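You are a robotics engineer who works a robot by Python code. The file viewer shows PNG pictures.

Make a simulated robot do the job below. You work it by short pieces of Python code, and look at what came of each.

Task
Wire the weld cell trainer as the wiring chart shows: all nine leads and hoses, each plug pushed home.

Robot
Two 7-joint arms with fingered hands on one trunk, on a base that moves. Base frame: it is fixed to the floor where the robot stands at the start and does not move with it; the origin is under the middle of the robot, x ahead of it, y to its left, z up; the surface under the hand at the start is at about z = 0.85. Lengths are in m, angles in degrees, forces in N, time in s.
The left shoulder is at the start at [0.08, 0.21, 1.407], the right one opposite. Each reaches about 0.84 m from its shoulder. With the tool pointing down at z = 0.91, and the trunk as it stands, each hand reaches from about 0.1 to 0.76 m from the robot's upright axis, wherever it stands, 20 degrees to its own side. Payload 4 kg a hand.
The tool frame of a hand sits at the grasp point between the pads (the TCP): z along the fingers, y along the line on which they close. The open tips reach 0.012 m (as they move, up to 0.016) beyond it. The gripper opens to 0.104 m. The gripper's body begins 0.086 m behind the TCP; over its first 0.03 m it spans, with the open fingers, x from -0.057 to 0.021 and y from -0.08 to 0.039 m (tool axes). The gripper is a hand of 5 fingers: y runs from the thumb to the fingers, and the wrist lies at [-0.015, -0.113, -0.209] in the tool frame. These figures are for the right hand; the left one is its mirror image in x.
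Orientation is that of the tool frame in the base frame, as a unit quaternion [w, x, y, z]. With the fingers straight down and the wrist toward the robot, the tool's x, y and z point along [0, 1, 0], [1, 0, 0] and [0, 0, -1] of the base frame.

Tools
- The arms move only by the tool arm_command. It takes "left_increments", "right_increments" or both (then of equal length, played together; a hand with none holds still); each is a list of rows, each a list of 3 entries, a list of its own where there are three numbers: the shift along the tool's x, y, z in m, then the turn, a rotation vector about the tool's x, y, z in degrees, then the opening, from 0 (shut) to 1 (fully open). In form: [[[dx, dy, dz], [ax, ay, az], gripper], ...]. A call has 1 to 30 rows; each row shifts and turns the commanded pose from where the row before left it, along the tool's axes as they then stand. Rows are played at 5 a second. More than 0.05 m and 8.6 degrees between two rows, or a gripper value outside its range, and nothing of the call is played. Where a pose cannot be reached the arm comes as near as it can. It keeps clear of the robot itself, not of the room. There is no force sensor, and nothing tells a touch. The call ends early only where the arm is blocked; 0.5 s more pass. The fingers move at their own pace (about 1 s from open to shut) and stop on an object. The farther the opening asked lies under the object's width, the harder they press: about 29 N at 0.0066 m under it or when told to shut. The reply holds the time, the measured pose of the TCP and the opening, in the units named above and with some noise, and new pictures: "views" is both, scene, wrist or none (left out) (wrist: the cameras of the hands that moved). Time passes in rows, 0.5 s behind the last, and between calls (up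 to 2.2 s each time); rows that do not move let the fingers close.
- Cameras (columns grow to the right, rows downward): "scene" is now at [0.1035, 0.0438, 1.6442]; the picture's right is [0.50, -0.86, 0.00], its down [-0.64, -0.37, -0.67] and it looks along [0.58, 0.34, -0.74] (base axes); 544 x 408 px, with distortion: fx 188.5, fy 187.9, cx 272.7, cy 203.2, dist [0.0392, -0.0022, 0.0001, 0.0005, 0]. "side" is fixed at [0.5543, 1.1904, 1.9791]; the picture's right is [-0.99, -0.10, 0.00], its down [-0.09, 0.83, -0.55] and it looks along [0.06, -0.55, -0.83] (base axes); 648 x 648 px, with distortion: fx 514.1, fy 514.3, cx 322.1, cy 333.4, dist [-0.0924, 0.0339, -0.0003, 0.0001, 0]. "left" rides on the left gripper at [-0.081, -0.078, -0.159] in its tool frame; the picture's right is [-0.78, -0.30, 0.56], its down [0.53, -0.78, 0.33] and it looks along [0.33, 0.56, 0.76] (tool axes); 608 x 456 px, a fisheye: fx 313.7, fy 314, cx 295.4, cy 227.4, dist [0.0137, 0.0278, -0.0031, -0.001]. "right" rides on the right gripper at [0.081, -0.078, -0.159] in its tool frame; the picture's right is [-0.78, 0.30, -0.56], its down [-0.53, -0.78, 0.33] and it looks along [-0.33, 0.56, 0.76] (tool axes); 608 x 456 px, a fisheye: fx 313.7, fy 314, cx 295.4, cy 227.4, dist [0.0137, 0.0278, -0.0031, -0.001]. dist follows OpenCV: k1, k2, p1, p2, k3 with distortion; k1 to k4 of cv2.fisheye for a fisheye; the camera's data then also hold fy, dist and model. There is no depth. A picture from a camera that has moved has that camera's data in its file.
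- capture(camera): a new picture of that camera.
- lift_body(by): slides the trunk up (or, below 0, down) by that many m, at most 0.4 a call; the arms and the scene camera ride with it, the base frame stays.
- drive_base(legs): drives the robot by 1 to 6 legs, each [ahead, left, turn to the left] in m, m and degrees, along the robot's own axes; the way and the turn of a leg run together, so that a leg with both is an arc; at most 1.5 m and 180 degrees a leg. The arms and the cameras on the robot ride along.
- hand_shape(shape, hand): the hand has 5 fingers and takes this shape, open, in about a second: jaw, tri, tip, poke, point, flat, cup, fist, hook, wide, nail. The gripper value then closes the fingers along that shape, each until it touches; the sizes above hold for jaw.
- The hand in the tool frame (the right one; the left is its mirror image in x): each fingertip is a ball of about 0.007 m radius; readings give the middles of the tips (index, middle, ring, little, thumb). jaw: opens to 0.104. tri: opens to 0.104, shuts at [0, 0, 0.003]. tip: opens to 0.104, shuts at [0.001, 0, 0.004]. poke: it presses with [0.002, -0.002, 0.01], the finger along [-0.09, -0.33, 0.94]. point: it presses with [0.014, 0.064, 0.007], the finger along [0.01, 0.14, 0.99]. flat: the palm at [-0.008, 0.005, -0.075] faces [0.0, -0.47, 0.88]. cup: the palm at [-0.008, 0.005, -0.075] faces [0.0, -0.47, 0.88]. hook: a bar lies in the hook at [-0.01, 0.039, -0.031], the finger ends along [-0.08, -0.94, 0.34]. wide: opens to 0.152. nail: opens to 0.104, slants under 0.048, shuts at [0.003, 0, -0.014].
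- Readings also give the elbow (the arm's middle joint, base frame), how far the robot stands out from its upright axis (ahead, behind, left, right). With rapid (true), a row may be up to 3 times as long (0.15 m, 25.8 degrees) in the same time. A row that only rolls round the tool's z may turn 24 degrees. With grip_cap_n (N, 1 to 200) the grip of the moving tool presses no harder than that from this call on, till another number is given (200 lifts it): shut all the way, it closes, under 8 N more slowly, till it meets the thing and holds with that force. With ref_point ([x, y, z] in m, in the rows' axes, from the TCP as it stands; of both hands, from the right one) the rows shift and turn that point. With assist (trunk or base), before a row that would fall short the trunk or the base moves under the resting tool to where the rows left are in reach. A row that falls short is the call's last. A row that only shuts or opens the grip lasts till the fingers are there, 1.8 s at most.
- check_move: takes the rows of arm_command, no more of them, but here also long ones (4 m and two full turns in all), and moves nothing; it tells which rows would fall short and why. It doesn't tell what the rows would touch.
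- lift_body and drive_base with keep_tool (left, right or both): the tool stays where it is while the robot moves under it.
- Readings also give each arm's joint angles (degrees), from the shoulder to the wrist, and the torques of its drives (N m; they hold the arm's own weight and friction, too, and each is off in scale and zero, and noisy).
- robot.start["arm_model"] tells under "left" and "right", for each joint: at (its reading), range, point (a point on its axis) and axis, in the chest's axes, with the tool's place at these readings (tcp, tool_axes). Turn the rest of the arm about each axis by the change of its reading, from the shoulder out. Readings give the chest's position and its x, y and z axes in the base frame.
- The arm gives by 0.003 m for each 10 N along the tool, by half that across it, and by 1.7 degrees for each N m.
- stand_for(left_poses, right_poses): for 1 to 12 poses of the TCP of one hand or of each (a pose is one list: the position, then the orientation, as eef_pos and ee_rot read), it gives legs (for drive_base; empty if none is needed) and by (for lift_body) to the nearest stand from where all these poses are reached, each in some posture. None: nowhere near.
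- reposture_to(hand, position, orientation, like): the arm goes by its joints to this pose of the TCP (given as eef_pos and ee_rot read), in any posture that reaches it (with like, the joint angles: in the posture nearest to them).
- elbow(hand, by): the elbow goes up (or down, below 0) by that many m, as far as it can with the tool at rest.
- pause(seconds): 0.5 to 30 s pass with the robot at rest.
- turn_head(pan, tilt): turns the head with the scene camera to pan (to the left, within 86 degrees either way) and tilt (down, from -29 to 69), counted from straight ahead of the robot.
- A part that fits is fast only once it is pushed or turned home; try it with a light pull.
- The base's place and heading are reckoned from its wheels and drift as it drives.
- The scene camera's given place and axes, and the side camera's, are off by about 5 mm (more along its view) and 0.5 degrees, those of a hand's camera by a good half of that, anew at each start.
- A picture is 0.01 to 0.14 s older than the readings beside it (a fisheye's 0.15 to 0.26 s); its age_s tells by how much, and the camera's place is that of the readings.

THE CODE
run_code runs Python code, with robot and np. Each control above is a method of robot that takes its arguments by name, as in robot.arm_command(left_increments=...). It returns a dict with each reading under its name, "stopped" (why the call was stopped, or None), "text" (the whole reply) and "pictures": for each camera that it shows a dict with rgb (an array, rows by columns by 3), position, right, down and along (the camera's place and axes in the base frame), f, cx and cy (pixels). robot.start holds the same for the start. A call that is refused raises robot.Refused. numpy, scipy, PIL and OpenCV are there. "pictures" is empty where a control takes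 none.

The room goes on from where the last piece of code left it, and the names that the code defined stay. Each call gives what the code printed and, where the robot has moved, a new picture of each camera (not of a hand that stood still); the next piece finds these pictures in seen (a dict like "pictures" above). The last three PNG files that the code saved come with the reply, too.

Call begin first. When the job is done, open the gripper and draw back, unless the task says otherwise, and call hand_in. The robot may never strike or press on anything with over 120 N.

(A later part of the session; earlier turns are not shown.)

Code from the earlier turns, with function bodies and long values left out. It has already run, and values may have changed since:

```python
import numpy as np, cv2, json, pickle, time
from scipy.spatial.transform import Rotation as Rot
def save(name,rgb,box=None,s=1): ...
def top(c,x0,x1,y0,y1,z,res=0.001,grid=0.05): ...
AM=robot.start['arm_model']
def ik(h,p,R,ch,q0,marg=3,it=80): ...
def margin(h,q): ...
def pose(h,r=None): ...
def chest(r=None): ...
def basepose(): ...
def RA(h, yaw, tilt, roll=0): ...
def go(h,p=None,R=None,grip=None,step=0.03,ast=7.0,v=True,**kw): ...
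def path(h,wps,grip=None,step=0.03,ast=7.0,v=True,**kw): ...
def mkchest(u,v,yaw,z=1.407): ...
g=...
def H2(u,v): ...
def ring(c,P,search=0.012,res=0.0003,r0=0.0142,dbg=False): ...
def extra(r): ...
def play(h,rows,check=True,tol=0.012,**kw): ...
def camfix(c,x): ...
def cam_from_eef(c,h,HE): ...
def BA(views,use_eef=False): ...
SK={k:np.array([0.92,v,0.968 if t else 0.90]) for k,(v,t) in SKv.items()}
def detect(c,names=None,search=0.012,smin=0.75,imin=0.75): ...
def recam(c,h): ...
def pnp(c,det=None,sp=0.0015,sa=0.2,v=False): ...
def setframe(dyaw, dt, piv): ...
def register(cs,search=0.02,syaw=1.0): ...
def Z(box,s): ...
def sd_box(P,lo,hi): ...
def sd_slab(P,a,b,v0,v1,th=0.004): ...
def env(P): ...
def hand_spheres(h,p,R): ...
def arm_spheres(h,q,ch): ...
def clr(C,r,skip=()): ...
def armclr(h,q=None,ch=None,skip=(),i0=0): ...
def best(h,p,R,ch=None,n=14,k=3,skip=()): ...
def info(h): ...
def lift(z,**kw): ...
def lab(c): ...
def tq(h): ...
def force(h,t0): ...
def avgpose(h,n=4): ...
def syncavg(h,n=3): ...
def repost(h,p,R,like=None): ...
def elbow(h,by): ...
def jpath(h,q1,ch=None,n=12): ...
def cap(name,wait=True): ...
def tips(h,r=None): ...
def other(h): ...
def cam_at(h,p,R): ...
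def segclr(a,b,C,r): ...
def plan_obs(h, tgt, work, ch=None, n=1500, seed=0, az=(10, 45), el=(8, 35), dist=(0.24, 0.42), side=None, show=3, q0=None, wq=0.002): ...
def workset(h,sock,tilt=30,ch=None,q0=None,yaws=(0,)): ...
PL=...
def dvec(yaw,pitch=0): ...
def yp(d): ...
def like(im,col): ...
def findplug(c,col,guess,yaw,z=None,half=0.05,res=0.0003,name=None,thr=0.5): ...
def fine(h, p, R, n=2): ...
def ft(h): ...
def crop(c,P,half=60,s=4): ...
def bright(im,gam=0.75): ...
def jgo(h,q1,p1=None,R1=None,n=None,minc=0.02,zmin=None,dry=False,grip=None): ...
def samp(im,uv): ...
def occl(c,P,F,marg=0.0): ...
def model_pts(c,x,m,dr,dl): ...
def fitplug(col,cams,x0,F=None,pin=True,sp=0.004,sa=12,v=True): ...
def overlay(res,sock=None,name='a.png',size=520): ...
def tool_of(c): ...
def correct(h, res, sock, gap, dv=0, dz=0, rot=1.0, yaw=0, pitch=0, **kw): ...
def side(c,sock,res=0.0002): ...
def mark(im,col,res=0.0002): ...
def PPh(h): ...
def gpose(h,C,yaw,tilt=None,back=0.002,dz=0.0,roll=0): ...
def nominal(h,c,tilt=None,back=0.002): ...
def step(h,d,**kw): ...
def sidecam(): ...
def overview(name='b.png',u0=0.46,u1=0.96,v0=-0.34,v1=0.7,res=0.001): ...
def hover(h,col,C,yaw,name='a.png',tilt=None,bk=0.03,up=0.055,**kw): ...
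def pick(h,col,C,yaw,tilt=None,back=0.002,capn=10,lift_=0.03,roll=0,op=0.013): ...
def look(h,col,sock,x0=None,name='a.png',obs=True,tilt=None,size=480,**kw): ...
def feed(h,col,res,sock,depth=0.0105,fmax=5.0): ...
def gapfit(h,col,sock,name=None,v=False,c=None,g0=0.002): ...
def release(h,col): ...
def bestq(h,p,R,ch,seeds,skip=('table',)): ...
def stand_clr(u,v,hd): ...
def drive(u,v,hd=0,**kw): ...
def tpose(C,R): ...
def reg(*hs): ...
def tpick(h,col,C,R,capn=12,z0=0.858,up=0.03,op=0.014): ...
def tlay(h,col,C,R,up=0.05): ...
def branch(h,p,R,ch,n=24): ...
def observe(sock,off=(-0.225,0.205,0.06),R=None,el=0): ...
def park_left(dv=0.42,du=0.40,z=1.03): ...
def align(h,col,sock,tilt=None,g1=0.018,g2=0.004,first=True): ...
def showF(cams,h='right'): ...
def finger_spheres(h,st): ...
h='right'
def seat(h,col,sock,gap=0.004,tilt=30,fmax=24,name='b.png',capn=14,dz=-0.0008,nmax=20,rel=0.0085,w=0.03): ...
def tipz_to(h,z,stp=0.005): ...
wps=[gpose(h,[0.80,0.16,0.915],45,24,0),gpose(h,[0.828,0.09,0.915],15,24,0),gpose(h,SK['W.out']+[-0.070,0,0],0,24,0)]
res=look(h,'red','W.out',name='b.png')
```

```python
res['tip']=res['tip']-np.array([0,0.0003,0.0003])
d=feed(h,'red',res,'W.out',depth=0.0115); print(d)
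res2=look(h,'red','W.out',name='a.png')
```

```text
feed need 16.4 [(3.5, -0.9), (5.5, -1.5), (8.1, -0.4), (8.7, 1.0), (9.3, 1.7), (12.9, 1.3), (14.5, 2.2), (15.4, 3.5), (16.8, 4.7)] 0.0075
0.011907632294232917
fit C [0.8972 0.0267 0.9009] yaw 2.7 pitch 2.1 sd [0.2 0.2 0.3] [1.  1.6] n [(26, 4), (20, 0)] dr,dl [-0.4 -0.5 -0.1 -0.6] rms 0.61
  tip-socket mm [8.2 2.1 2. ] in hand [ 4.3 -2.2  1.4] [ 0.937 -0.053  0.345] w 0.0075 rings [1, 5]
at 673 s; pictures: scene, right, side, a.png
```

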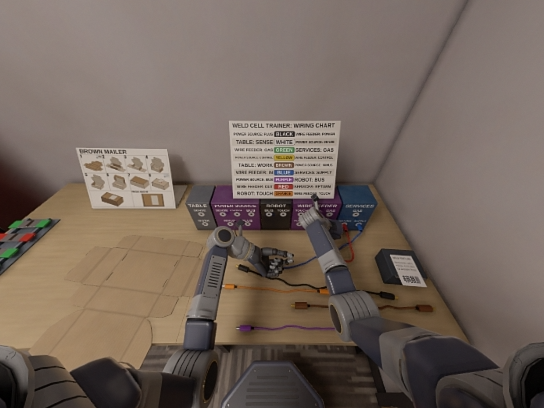

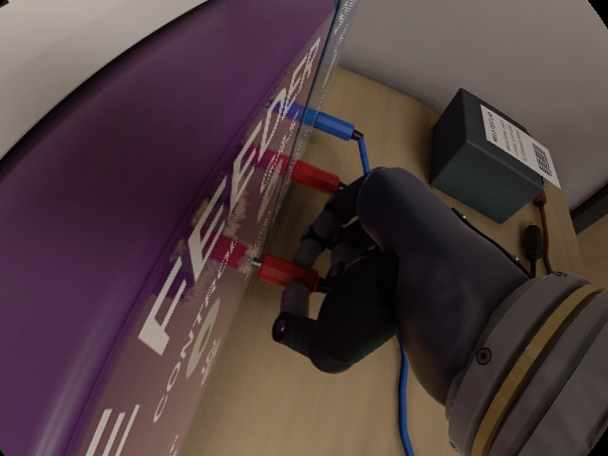

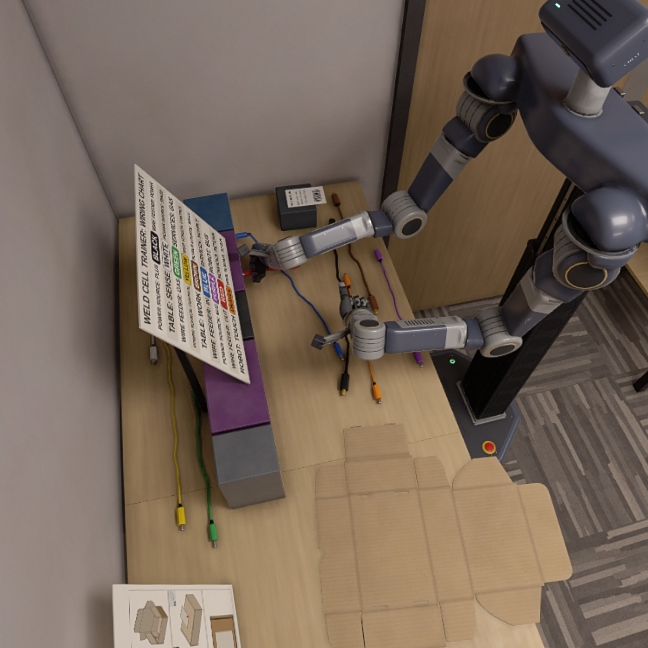

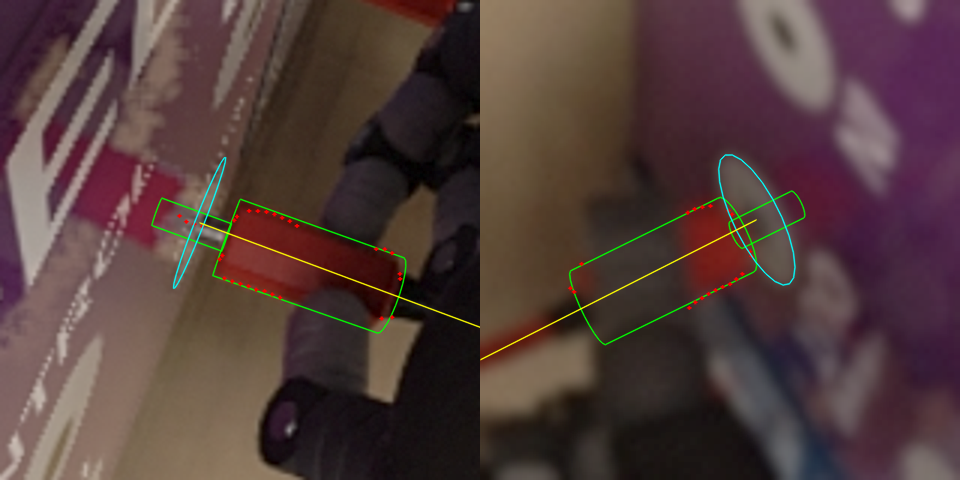

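```python
step(h,[0.003,0,0],check=False); release(h,'red')
gp,_=gapfit(h,'red','W.out','a.png',v=True,g0=0.005); print(gp)
if 2<gp<8: seat(h,'red','W.out',gap=gp/1000)
```

```text
fit C [0.8986 0.0267 0.8999] yaw -0.8 pitch -1.9 sd [0.2 0.2 0.4] [1.  2.6] n [(46, 0)] dr,dl [-0.3 -0. ] rms 0.39
4.5
seat [(0.6, 1.6), (2.1, 3.1), (3.0, 3.7), (3.5, 5.1), (3.8, 8.3), (2.2, 9.5, 4.6), (3.5, 12.3, 4.4), (3.8, 12.7, 3.8), (7.7, 12.2, 0.4), (7.7, 15.4, 0.4)] w 0.0037 0.0046
gap pushed 0.4 after 0.2
at 699 s; pictures: scene, right, side, a.png, b.png
```

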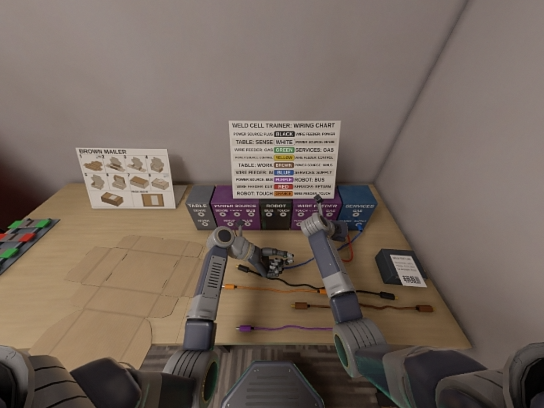

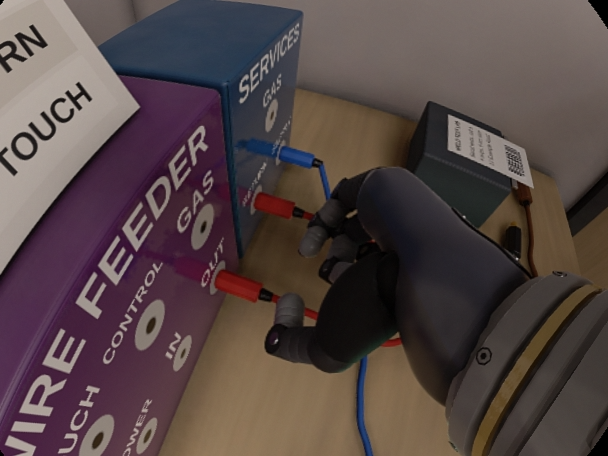

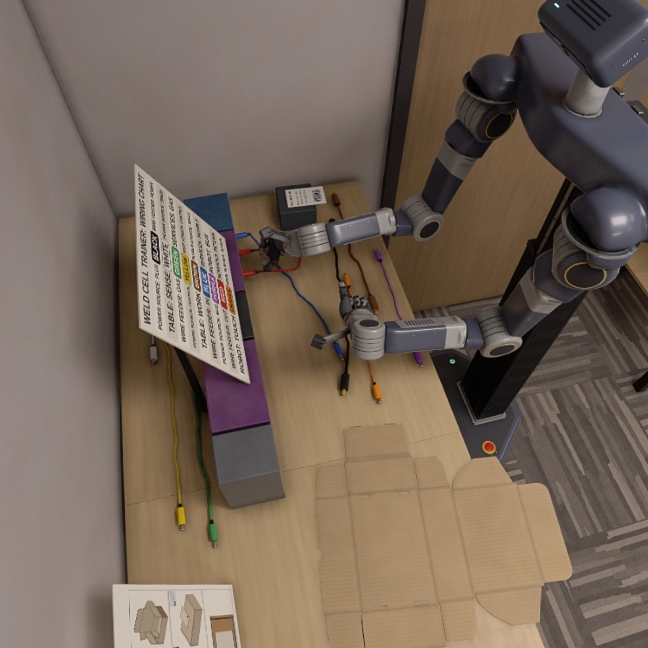

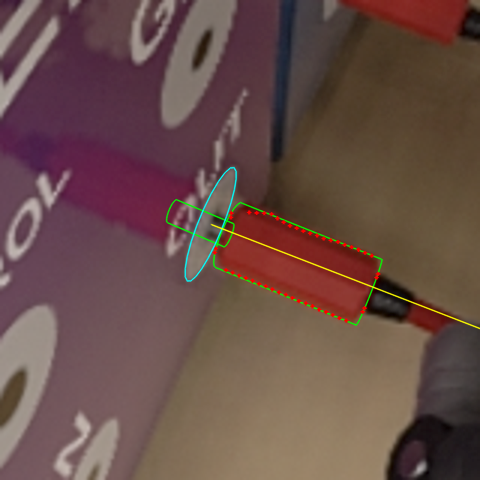

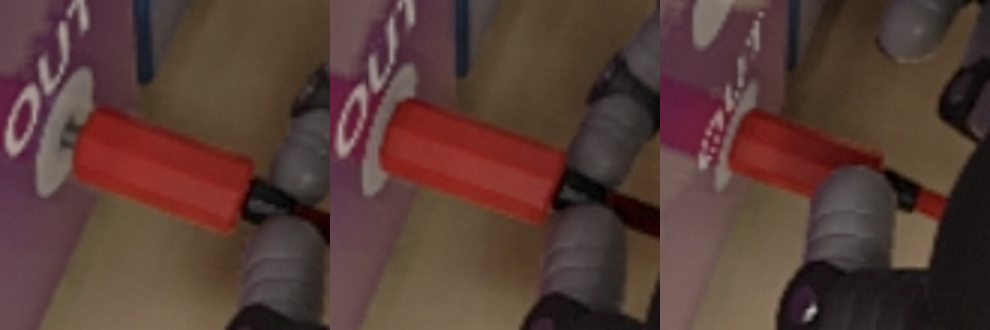

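```python
go(h,g.cmd[h][0]+[-0.04,0,0.04],v=False); park_left()
go(h,[0.76,0.17,0.97],RA(h,45,24),v=False)
fp=hover(h,'blue',[0.716,0.29],80)
c=pnp(cap(h)); save('b.png',top(c,0.62,0.86,0.12,0.46,0.856,0.0005))
```

```text
way: clearance (0.109, 'boxes', 15) to other arm 0.092 lowest 1.009
left p [0.6605 0.6925 1.0282] err [-3.  -0.2 -1.8] [ 0.1  0.  -0.2] w 0.0087 q [ 21.  17.  31. 110.  18. -97. -24.] elb [0.41 0.5  1.05] clr (0.147, 'table', 23)
right p [0.7125 0.2634 0.8975] err [ 0.3  0.7 -1.5] [-0.2 -0.1  0.2] w 0.0277 q [-15.  -1. -12.  96. -10. -54.  48.] elb [0.32 0.05 1.04] clr (0.118, 'table', 12)
pnp n 11 rms 0.048 dp mm [-0.8  0.2  1.2] da [ 0.02 -0.02  0.17]
blue at [0.7171 0.2927 0.8574] yaw 97.9 len 36.7 wid 16.0
at 709 s; pictures: scene, right, left, side, a.png, b.png
```

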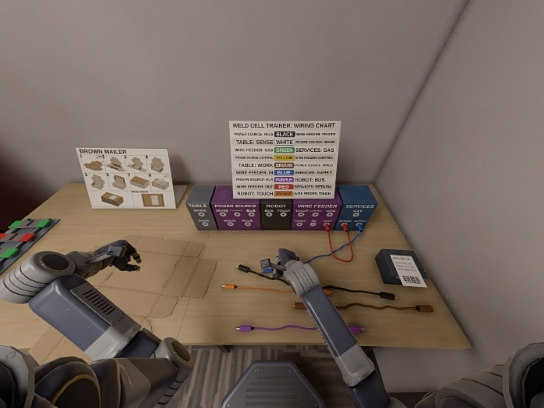

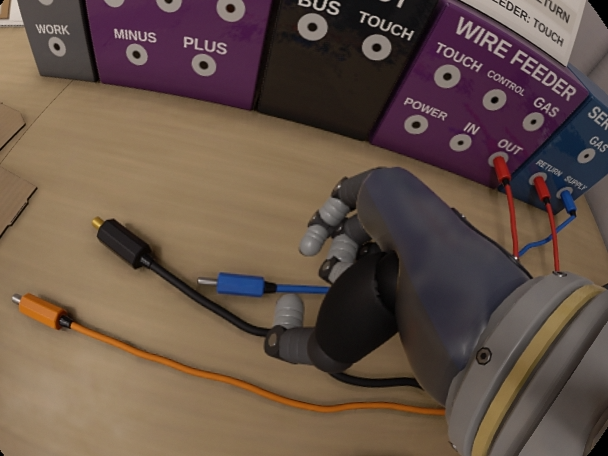

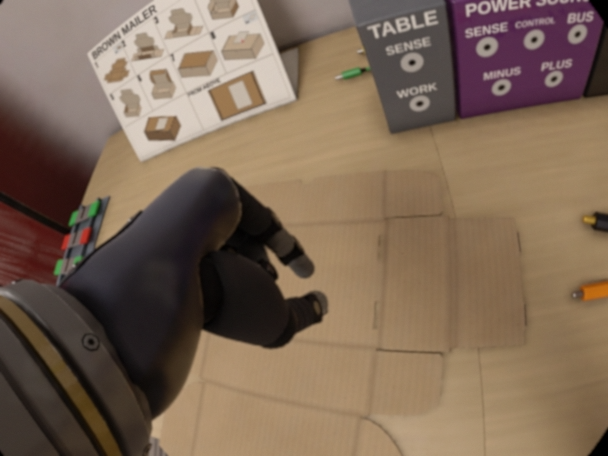

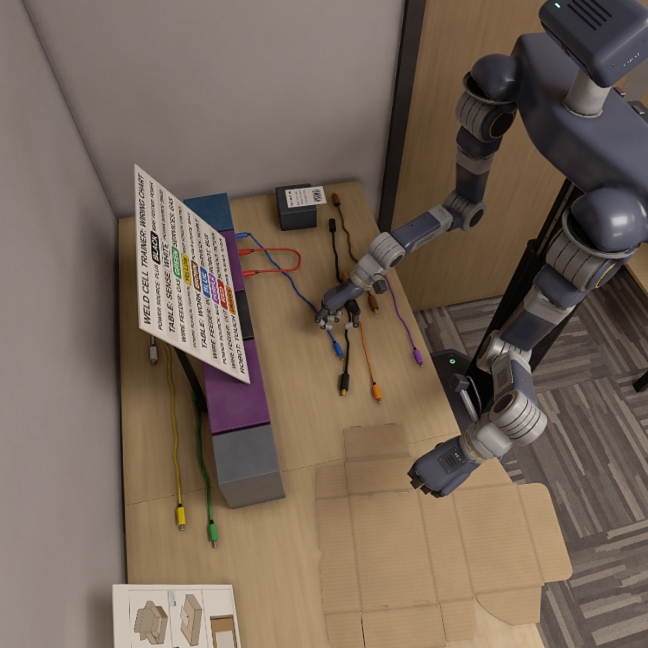

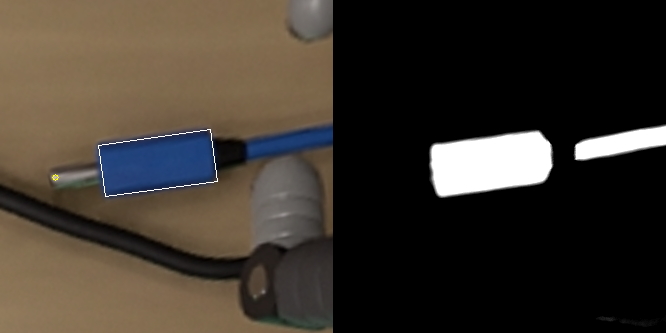

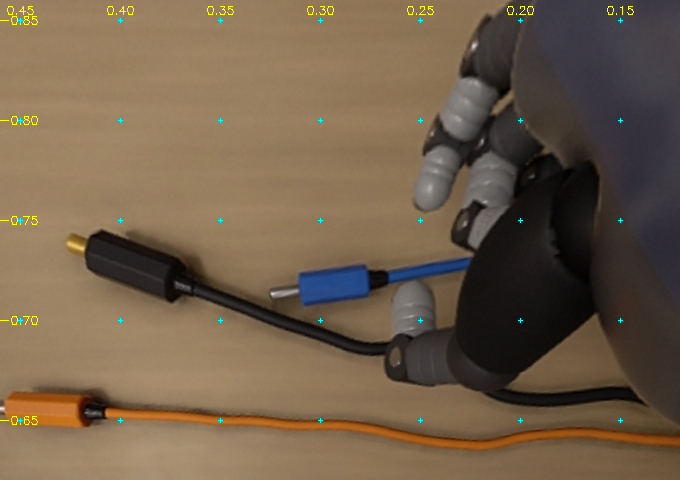

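```python
src='''
def nudge(h,col,C,yaw,dist=0.055,z=0.8660,dyaw=-15,back=0.002):
    go(h,grip=(2*PL[col]['r']+0.013)/0.104,v=False)
    fine(h,*gpose(h,C,yaw,22,back,0.025)); tipz_to(h,z)
    n=dvec(yaw-90 if h=='right' else yaw+90); go(h,g.cmd[h][0]+n*dist,step=0.006,v=False); step(h,n*0.003+[0,0,0.02],step=0.005)
    return hover(h,col,np.array(C)+n*(dist-0.018),yaw+dyaw)
'''
open('lib23.py','w').write(src); exec(src)
fp=nudge(h,'blue',*fp,dist=0.058)
```

```text
right p [0.7553 0.2726 0.9002] err [1.  1.9 1.2] [ 0.1  0.1 -0.2] w 0.0277 q [-16.   7.  -9.  89.  -4. -54.  41.] elb [0.36 0.06 1.04] clr (0.122, 'table', 12)
pnp n 12 rms 0.05 dp mm [-1.6  0.1  1.1] da [0.1  0.07 0.01]
blue at [0.7671 0.3009 0.8574] yaw 83.2 len 35.9 wid 16.1
at 719 s; pictures: scene, right, side, a.png
```

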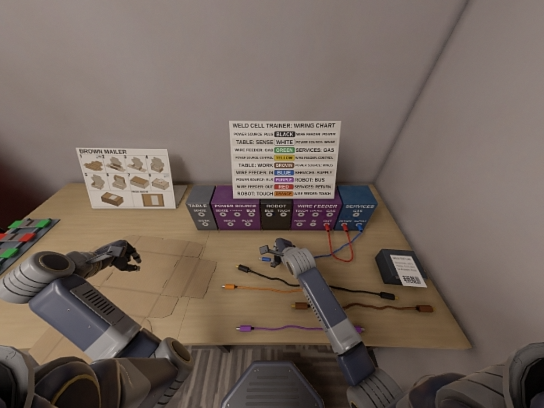

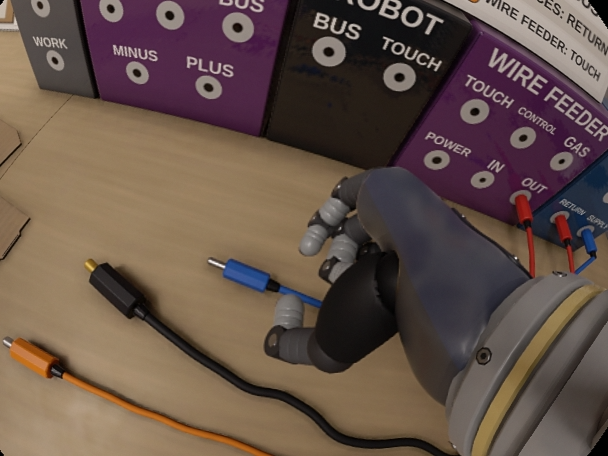

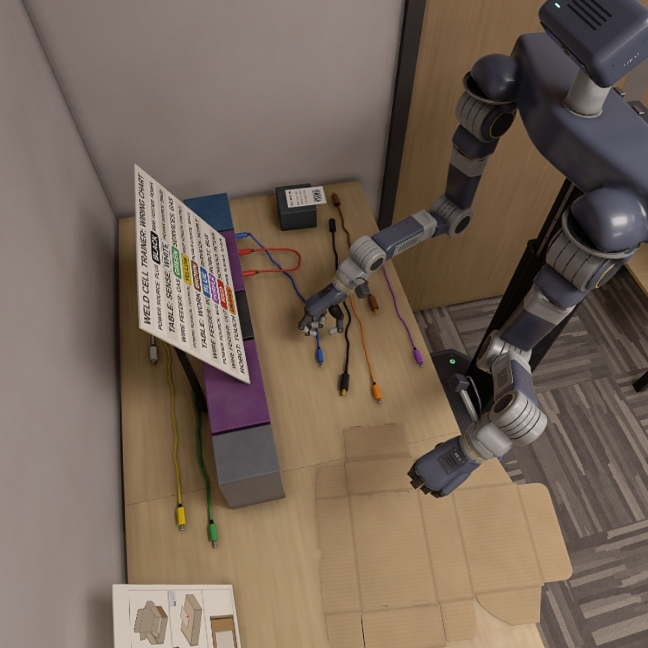

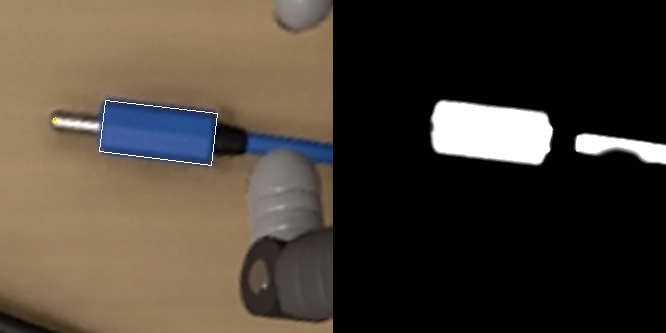

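```python
C,yaw=fp
pick(h,'blue',C,yaw,tilt=24,back=0.003)
wps=[gpose(h,[0.795,0.235,0.915],48,24,0),gpose(h,[0.825,0.155,0.915],15,24,0),gpose(h,SK['W.in']+[-0.068,0,0],0,24,0)]
path(h,wps,step=0.012,ast=4); print(ft(h))
observe('W.in',el=6)
g.inhand=None
res=look(h,'blue','W.in',tilt=24)
```

```text
dz 0.001 tips z [0.8571 0.8593] F [ 1.   0.8 -4.4]
held (0.0119, [0.0028, 0.0112, -0.0141], [0.0032, -0.0164, -0.0156])
right p [0.769  0.2997 0.8712] err [-0.  -0.9 -2.4] [-0.2 -0.  -0.2] w 0.0095 q [-18.  10. -10.  79.  -5. -47.  46.] elb [0.38 0.07 1.04] clr (0.09, 'table', 12)
lifted (0.0095, [0.0039, 0.0105, -0.0128], [0.003, -0.0138, -0.0155])
right p [0.8553 0.0858 0.885 ] err [ 0.5 -1.2 -1.1] [ 0.1 -0.1  0. ] w 0.0095 q [-18.  29.   1.  58. -44. -80. 121.] elb [0.47 0.1  1.07] clr (0.04, 'boxes', 15)
(0.0095, [0.0039, 0.0105, -0.0128], [0.003, -0.0138, -0.0155])
way: clearance (0.073, 'table', 1) to other arm 0.052 lowest 0.981
left p [0.694  0.2846 0.9801] err [-1. -1. -1.] [-0.   0.2  0.1] w 0.0087 q [ -22.   16.   34.   76.   52. -105.   91.] elb [0.4  0.45 1.05] clr (0.1, 'boxes', 15)
fit C [0.856  0.0864 0.8985] yaw 2.9 pitch 7.3 sd [0.2 0.2 0.4] [1.2 2.2] n [(27, 5), (16, 0)] dr,dl [-0.1 -0.4 -0.6 -0.5] rms 0.54
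  tip-socket mm [-33.2  -0.1   2.5] in hand [ 3.6 -0.5  2.3] [ 0.956 -0.049  0.288] w 0.0092 rings [5, 2]
at 738 s; pictures: scene, right, left, side, a.png
```

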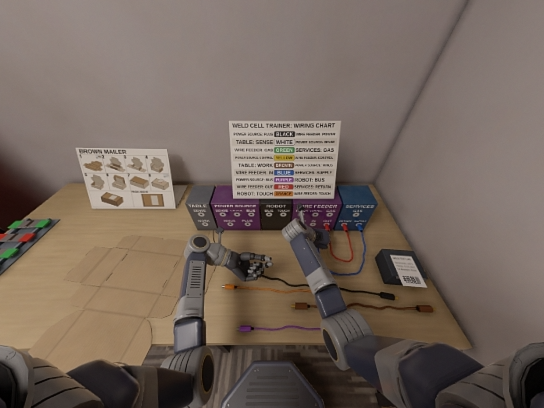

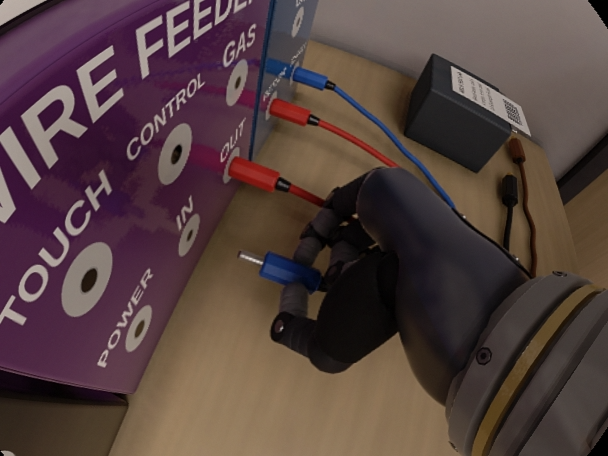

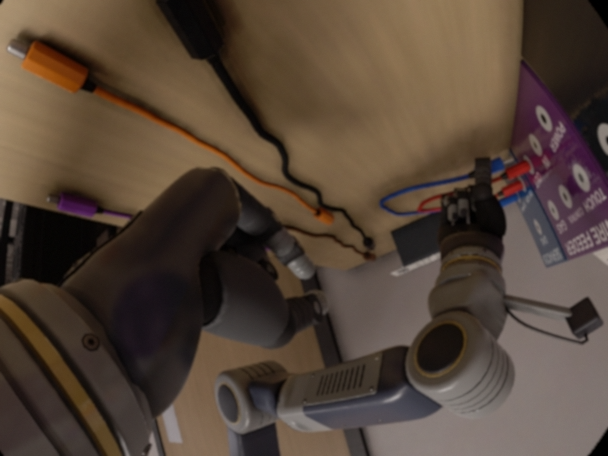

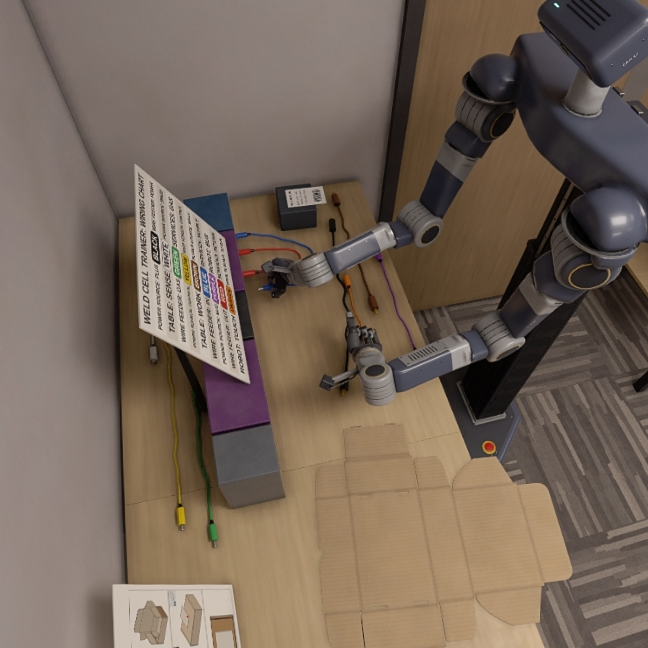

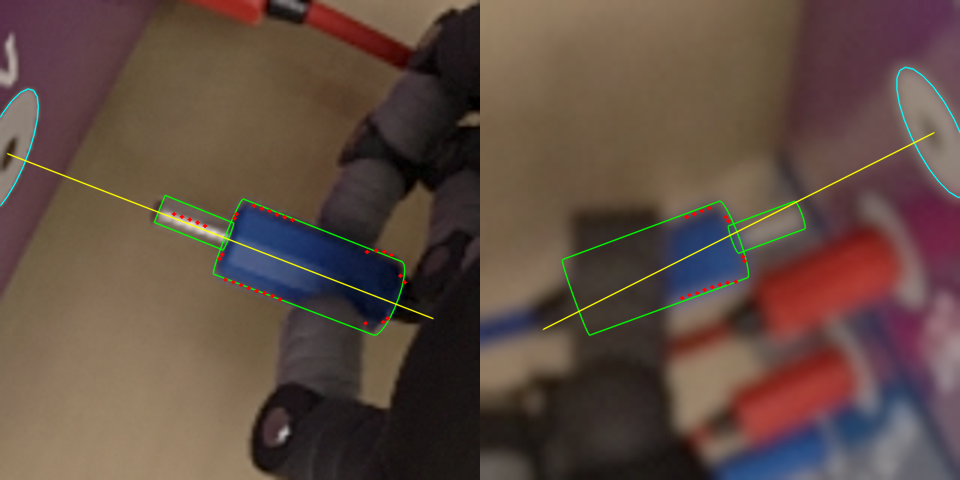

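```python
correct(h,res,'W.in',0.018,rot=0.65,v=False); res=look(h,'blue','W.in',name='a.png')
correct(h,res,'W.in',0.004,rot=0.4,v=False); res=look(h,'blue','W.in',name='b.png'); info(h)
```

```text
correct: turn 5.1 shift [13.8  1.2  0.3]
fit C [0.871  0.0902 0.9004] yaw 1.7 pitch 1.8 sd [0.1 0.1 0.2] [0.6 1. ] n [(27, 5), (18, 0)] dr,dl [-0.2 -0.6  0.8 -0.6] rms 0.38
  tip-socket mm [-17.9   3.1   1.4] in hand [ 4.7 -1.5  0. ] [ 0.951 -0.062  0.304] w 0.0092 rings [3, 2]
correct: turn 1.0 shift [13.7 -2.7 -1. ]
fit C [0.8857 0.0867 0.8989] yaw 2.5 pitch 4.2 sd [0.2 0.1 0.2] [0.8 1.5] n [(27, 4), (17, 0)] dr,dl [-0.3 -0.8  0.1 -1.8] rms 0.53
  tip-socket mm [-3.3  0.1  1.2] in hand [ 4.4 -1.5 -0. ] [ 0.964 -0.09   0.249] w 0.0092 rings [0, 2]
right p [0.8825 0.0846 0.8836] err [ 0.1 -0.9 -1.8] [-0.1 -0.2 -0.1] w 0.0092 q [-17.  40.   2.  42. -43. -82. 121.] elb [0.51 0.12 1.1 ] clr (0.007, 'boxes', 15)
at 741 s; pictures: scene, right, side, a.png, b.png
```

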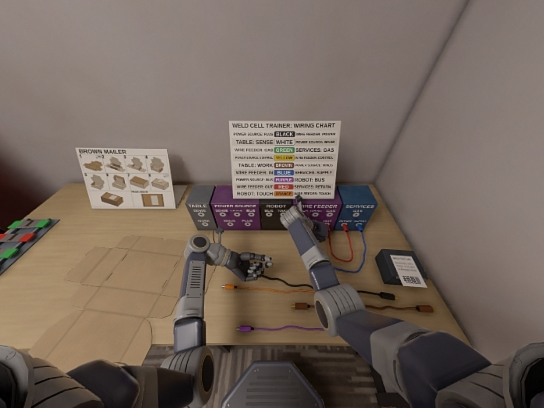

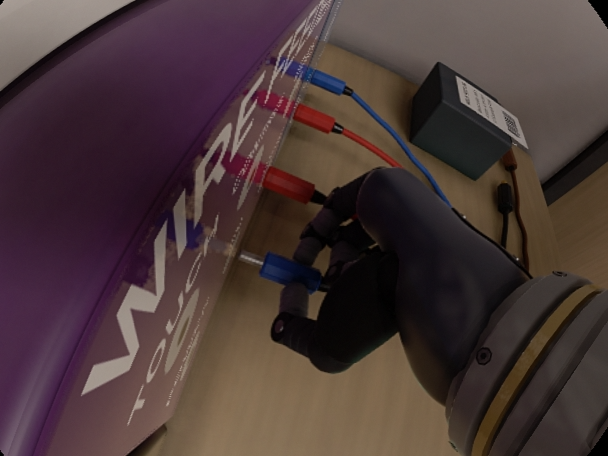

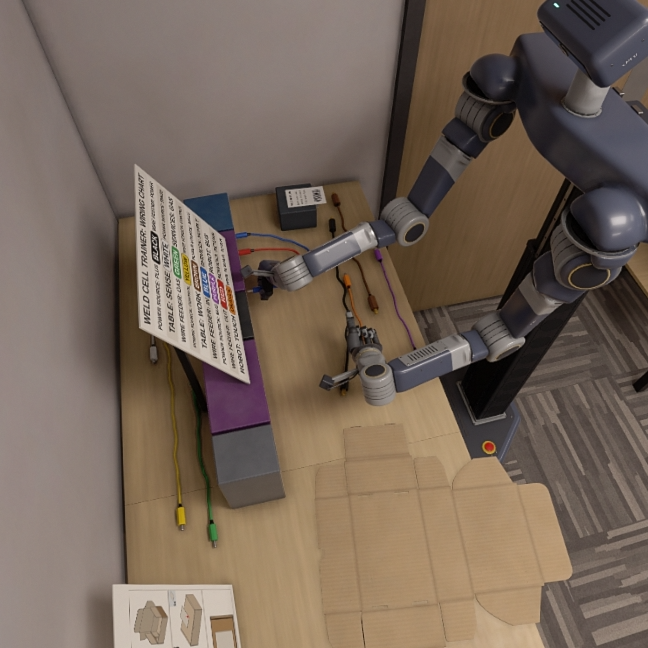

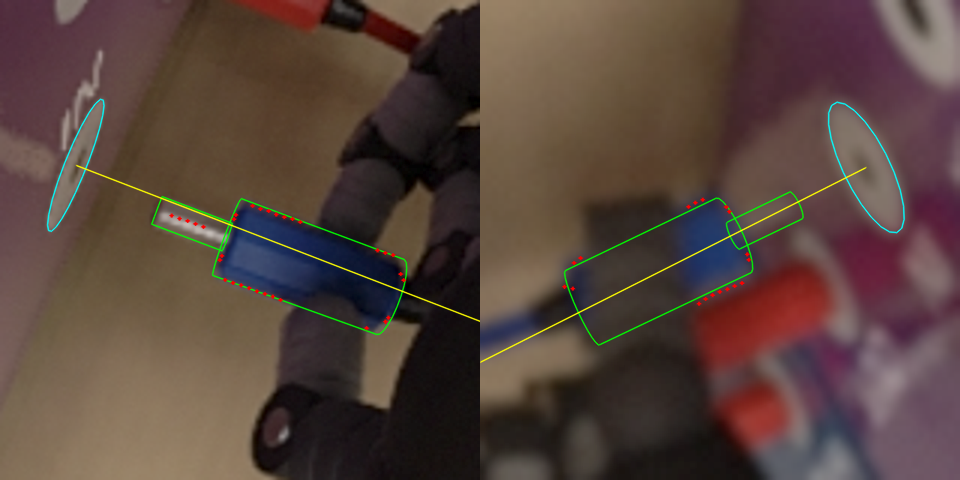

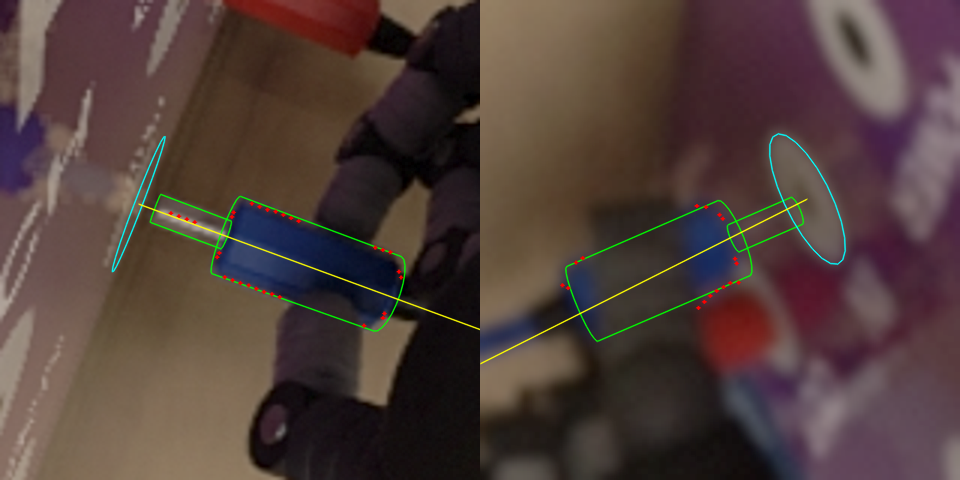

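```python
res['tip']=res['tip']-np.array([0,0.0,0.0005])
d=feed(h,'blue',res,'W.in',depth=0.012); print(d)
res2=look(h,'blue','W.in',name='a.png'); info(h)
```

```text
feed need 14.8 [(1.1, 0.1), (2.3, 1.0), (4.0, 3.0), (4.2, 4.2), (4.3, 6.3)] 0.0093
0.0015380313085039954
fit C [0.8883 0.0842 0.8954] yaw 3.3 pitch 5.0 sd [0.2 0.1 0.2] [0.6 1. ] n [(26, 5), (18, 0)] dr,dl [-0.2 -0.6 -0.5 -0.1] rms 0.38
  tip-socket mm [-0.8 -2.  -1.9] in hand [ 2.2 -0.8 -0.5] [ 0.967 -0.106  0.231] w 0.0093 rings [0, 2]
right p [0.8872 0.0826 0.8803] err [-5.6 -2.7 -4.5] [-0.   0.  -0.2] w 0.0093 q [-17.  43.   2.  38. -43. -80. 122.] elb [0.53 0.12 1.1 ] clr (0.004, 'boxes', 15)
at 745 s; pictures: scene, right, side, a.png
```

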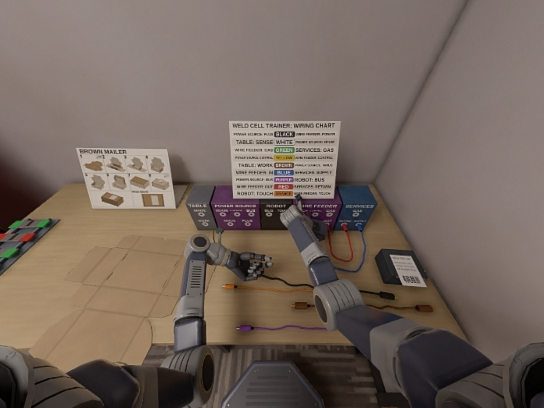

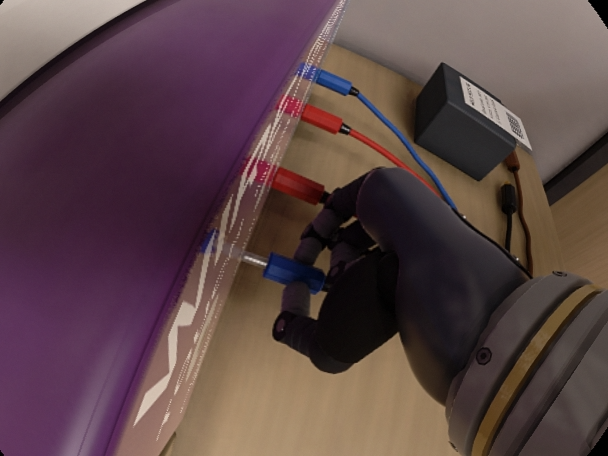

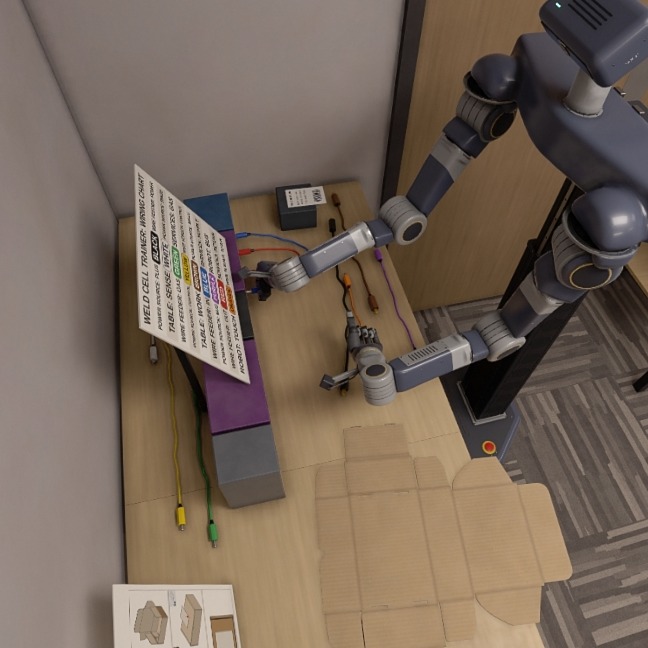

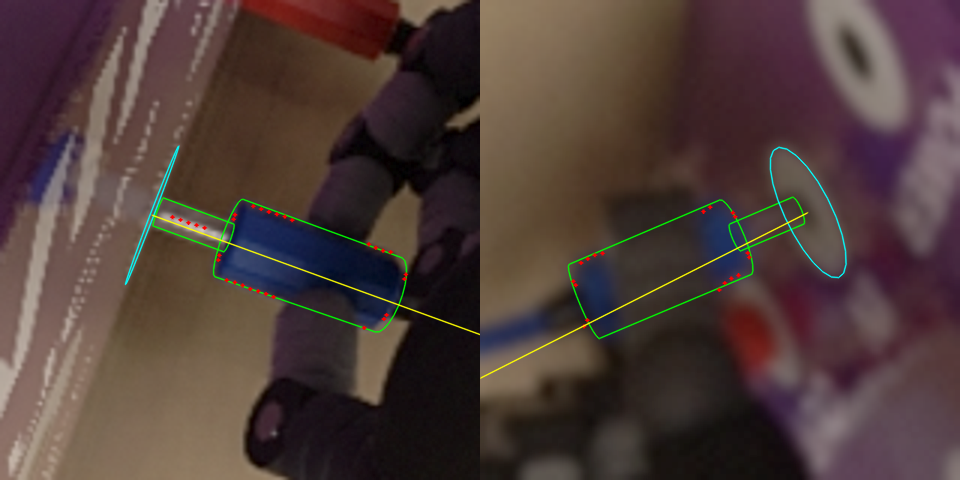

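```python
step(h,[-0.009,0,0],step=0.003,check=False); res=look(h,'blue','W.in',name='a.png'); info(h)
```

```text
fit C [0.8875 0.0869 0.8976] yaw -2.3 pitch 6.8 sd [0.1 0.2 0.3] [0.7 1.3] n [(28, 5), (16, 0)] dr,dl [-0.2 -0.6 -0.6 -0.8] rms 0.65
  tip-socket mm [-1.6 -2.3  1.3] in hand [ 3.6 -0.6  1.4] [ 0.979 -0.008  0.206] w 0.0089 rings [0, 3]
right p [0.8845 0.0857 0.8839] err [ 0.6  0.3 -0.9] [ 0.1 -0.1 -0.2] w 0.0089 q [-17.  41.   2.  42. -43. -81. 121.] elb [0.52 0.12 1.1 ] clr (0.005, 'boxes', 15)
at 747 s; pictures: scene, right, side, a.png
```

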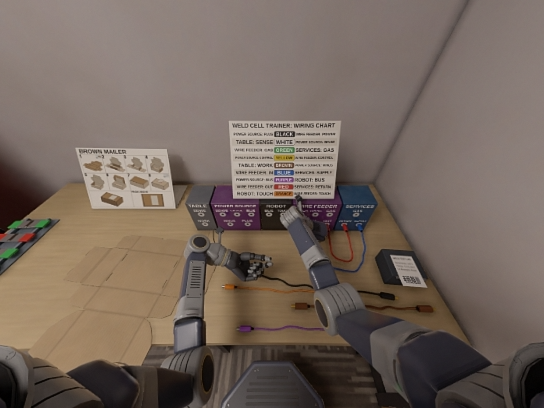

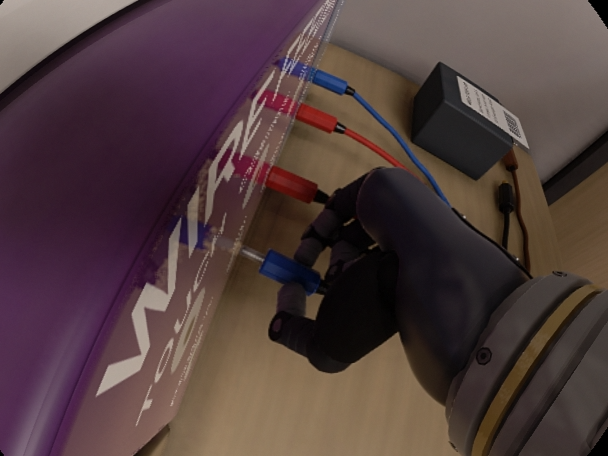

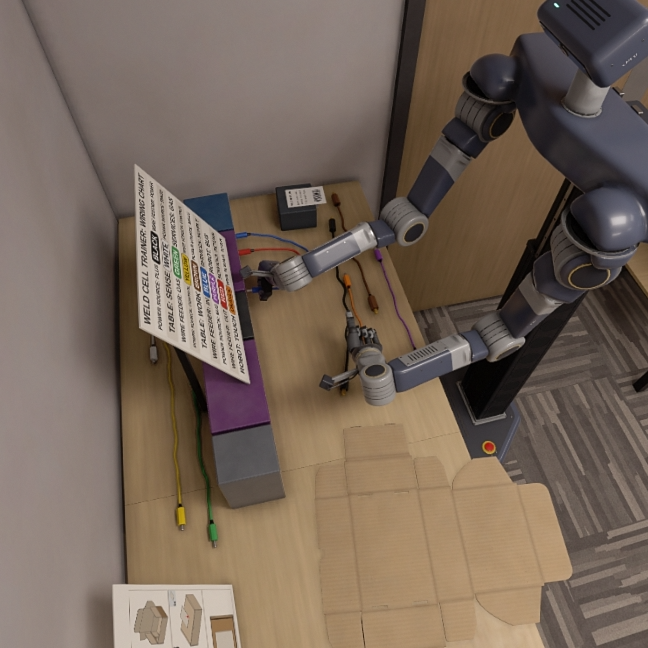

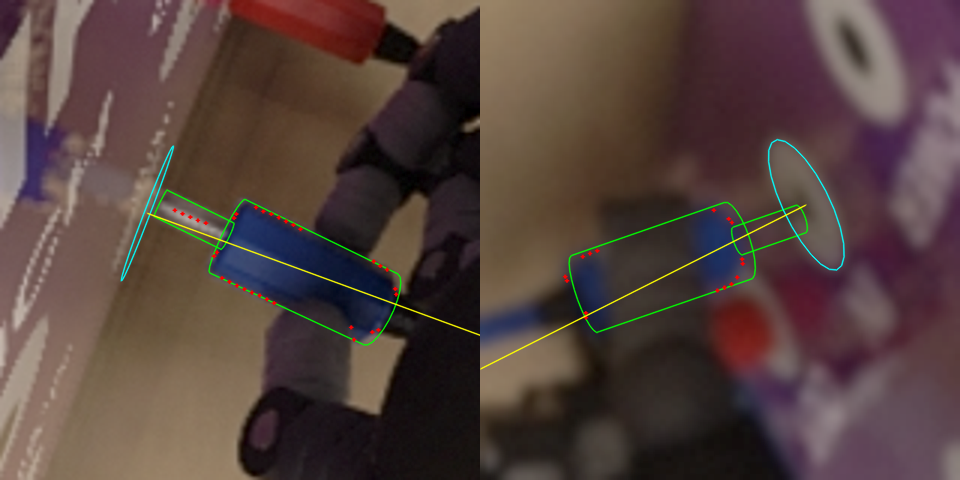

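```python
step(h,[-0.018,0,0],step=0.004,check=False); observe('W.in',el=14); res=look(h,'blue','W.in',name='a.png'); res=look(h,'blue','W.in',name=None); info(h)
```

```text
left p [0.693  0.2701 1.0078] err [-2.  -2.3  0. ] [ 0.1 -0.2  0.3] w 0.0087 q [ -25.   17.   31.   86.   47. -107.  101.] elb [0.41 0.44 1.04] clr (0.108, 'boxes', 15)
fit C [0.8674 0.0861 0.8979] yaw -2.8 pitch 4.8 sd [0.2 0.2 0.3] [0.8 1.4] n [(27, 3), (19, 0)] dr,dl [-0.3 -0.5 -0.7 -0.5] rms 0.3
  tip-socket mm [-21.7  -3.4   0.5] in hand [ 3.6 -0.9  1.1] [0.971 0.003 0.239] w 0.0092 rings [3, 4]
fit C [0.8673 0.086  0.8977] yaw -2.6 pitch 5.0 sd [0.2 0.2 0.3] [0.8 1.4] n [(27, 4), (18, 0)] dr,dl [-0.3 -0.5 -0.6 -0.5] rms 0.27
  tip-socket mm [-21.7  -3.4   0.4] in hand [ 3.6 -0.9  1.1] [0.972 0.    0.236] w 0.0092 rings [4, 4]
right p [0.8643 0.0837 0.8835] err [-1.6 -1.7 -1.3] [ 0.1 -0.1 -0.2] w 0.0092 q [-18.  37.   2.  48. -42. -84. 120.] elb [0.5  0.12 1.09] clr (0.013, 'boxes', 15)
at 750 s; pictures: scene, right, left, side, a.png
```

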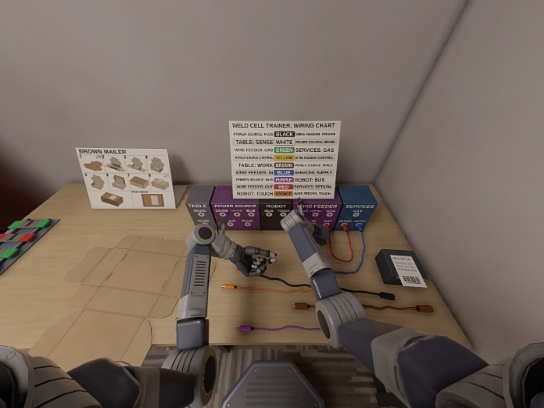

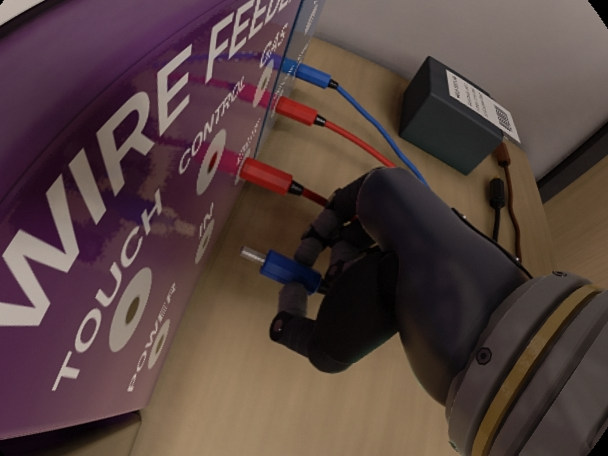

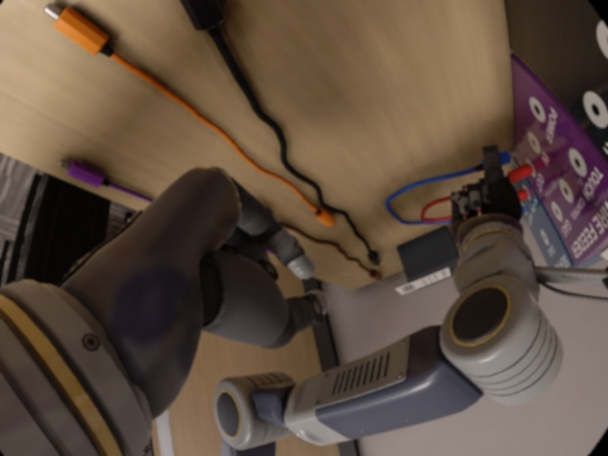

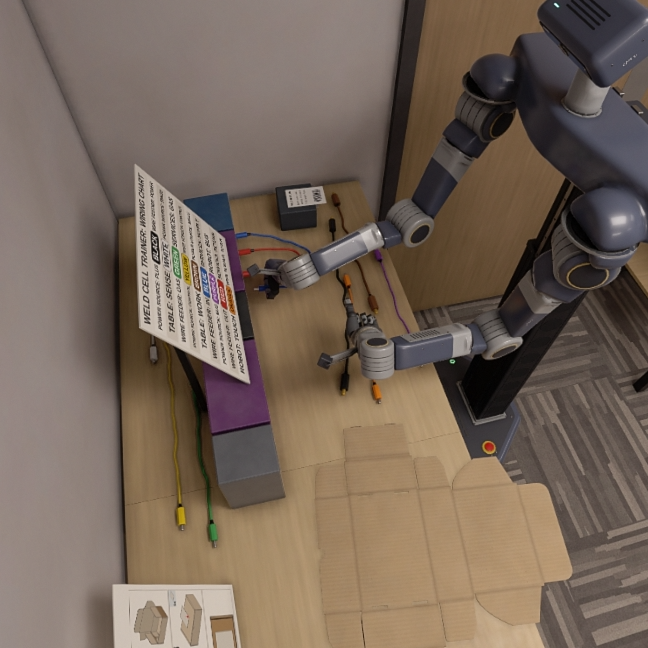

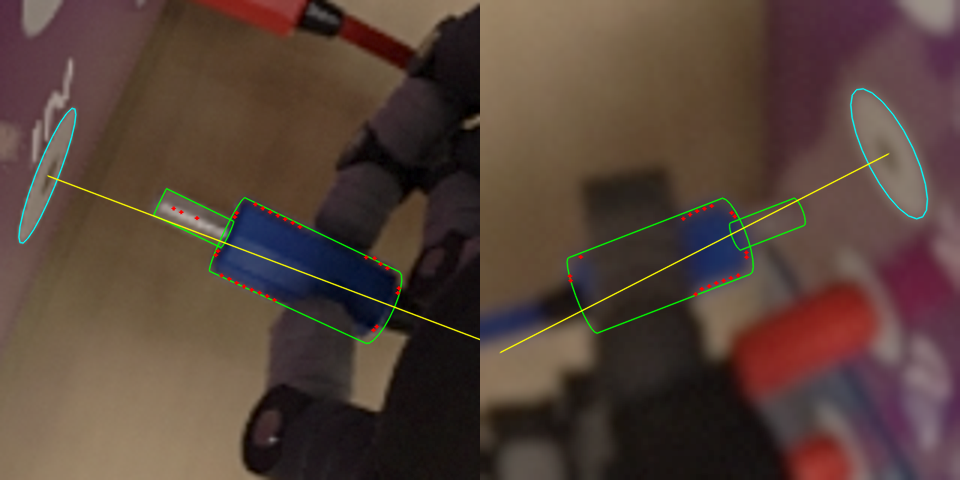

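```python
src='''
def feed(h,col,res,sock,depth=0.0115,fmax=5.0,bias=(0,0)):
    S=SK[sock]+[0,bias[0],bias[1]]; pm,Rm=pose(h,res['cams'][0]['st']); p1,R1=avgpose(h,1); pm=(pm+p1)/2; Rm=Rot.from_matrix([Rm,R1]).mean().as_matrix()
    tl=(res['tip']-pm)@Rm; out=[]; t0=tq(h); hold=0; ins=0
    for i in range(40):
        p,R=pose(h); e=S-(p+R@tl); F=force(h,t0); out.append((round(float(-e[0])*1000,1),round(float(-e[1])*1000,1),round(float(-e[2])*1000,1),round(float(F[0]),1)))
        if -e[0]>depth or (F[0]>fmax and ins) or ins>12: break
        lat=np.linalg.norm(e[1:])
        if e[0]>0.0012:
            t0=tq(h)
            adv=0.003 if e[0]>0.008 else 0.002 if e[0]>0.0045 else 0.0015
            if e[0]<0.004 and lat>0.0007 and hold<4: adv=0.0002; hold+=1
            step(h,[adv,0.65*e[1],0.65*e[2]],check=False)
        else:
            ins+=1; k=0.5 if e[0]>-0.003 else 0.0
            step(h,[0.0018,k*e[1],k*e[2]],check=False)
    print('feed',out,ft(h)[0]); return -e[0]
'''
open('lib24.py','w').write(src); exec(src)
correct(h,res,'W.in',0.014,rot=0.55,v=False); res=look(h,'blue','W.in',name='a.png'); info(h)
d=feed(h,'blue',res,'W.in')
res2=look(h,'blue','W.in',name='b.png'); info(h)
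```

```text
correct: turn 3.1 shift [7.  2.6 1.2]
fit C [0.8762 0.0896 0.8992] yaw 0.1 pitch 4.6 sd [0.2 0.2 0.3] [0.9 1.5] n [(27, 2), (16, 0)] dr,dl [-0.2 -0.7 -0.6 -2. ] rms 0.33
  tip-socket mm [-12.8   1.7   1.7] in hand [ 3.7 -0.9  1. ] [ 0.98  -0.025  0.196] w 0.0093 rings [1, 2]
right p [0.8727 0.0869 0.885 ] err [-0.1 -1.  -0.9] [-0.1 -0.2 -0.2] w 0.0093 q [-18.  40.   2.  44. -42. -84. 118.] elb [0.51 0.12 1.1 ] clr (0.006, 'boxes', 15)
feed [(-12.8, 1.8, 1.7, 0.0), (-10.1, 2.2, -0.7, 0.0), (-8.4, 0.3, -0.3, -0.5), (-4.1, 0.0, 1.1, 0.6), (-3.4, -1.0, -0.3, 0.5), (-2.3, 1.0, -0.5, -0.4), (-3.2, -1.6, 0.5, 0.4), (-2.2, 0.4, -0.8, -0.6), (-2.0, 0.6, -0.6, 0.3), (-2.1, -0.8, 1.4, 0.1), (0.1, -0.6, -0.4, 0.2), (1.8, -0.4, 0.0, -0.1), (3.3, 0.8, 0.9, 1.0), (5.4, -0.1, 0.4, 1.5), (5.7, -0.6, 0.1, 3.1), (6.7, -0.7, -1.6, 4.9), (7.4, 0.3, -0.4, 5.4)] 0.0084
fit C [0.8937 0.0859 0.8971] yaw -11.6 pitch -1.4 sd [0.3 0.6 0.4] [2.9 2. ] n [(8, 0), (15, 0)] dr,dl [-0.  -0.1 -0.4 -0.4] rms 0.3
  tip-socket mm [ 4.1 -8.4 -3.7] in hand [0.8 1.8 0.5] [0.94  0.176 0.293] w 0.0084 rings [0, 3]
right p [0.8931 0.0859 0.8832] err [-4.8 -0.7 -1.8] [-0.1 -0.  -0.4] w 0.0084 q [-16.  46.   2.  34. -42. -80. 120.] elb [0.54 0.12 1.11] clr (-0.003, 'chart', 15)
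at 761 s; pictures: scene, right, side, a.png, b.png
```

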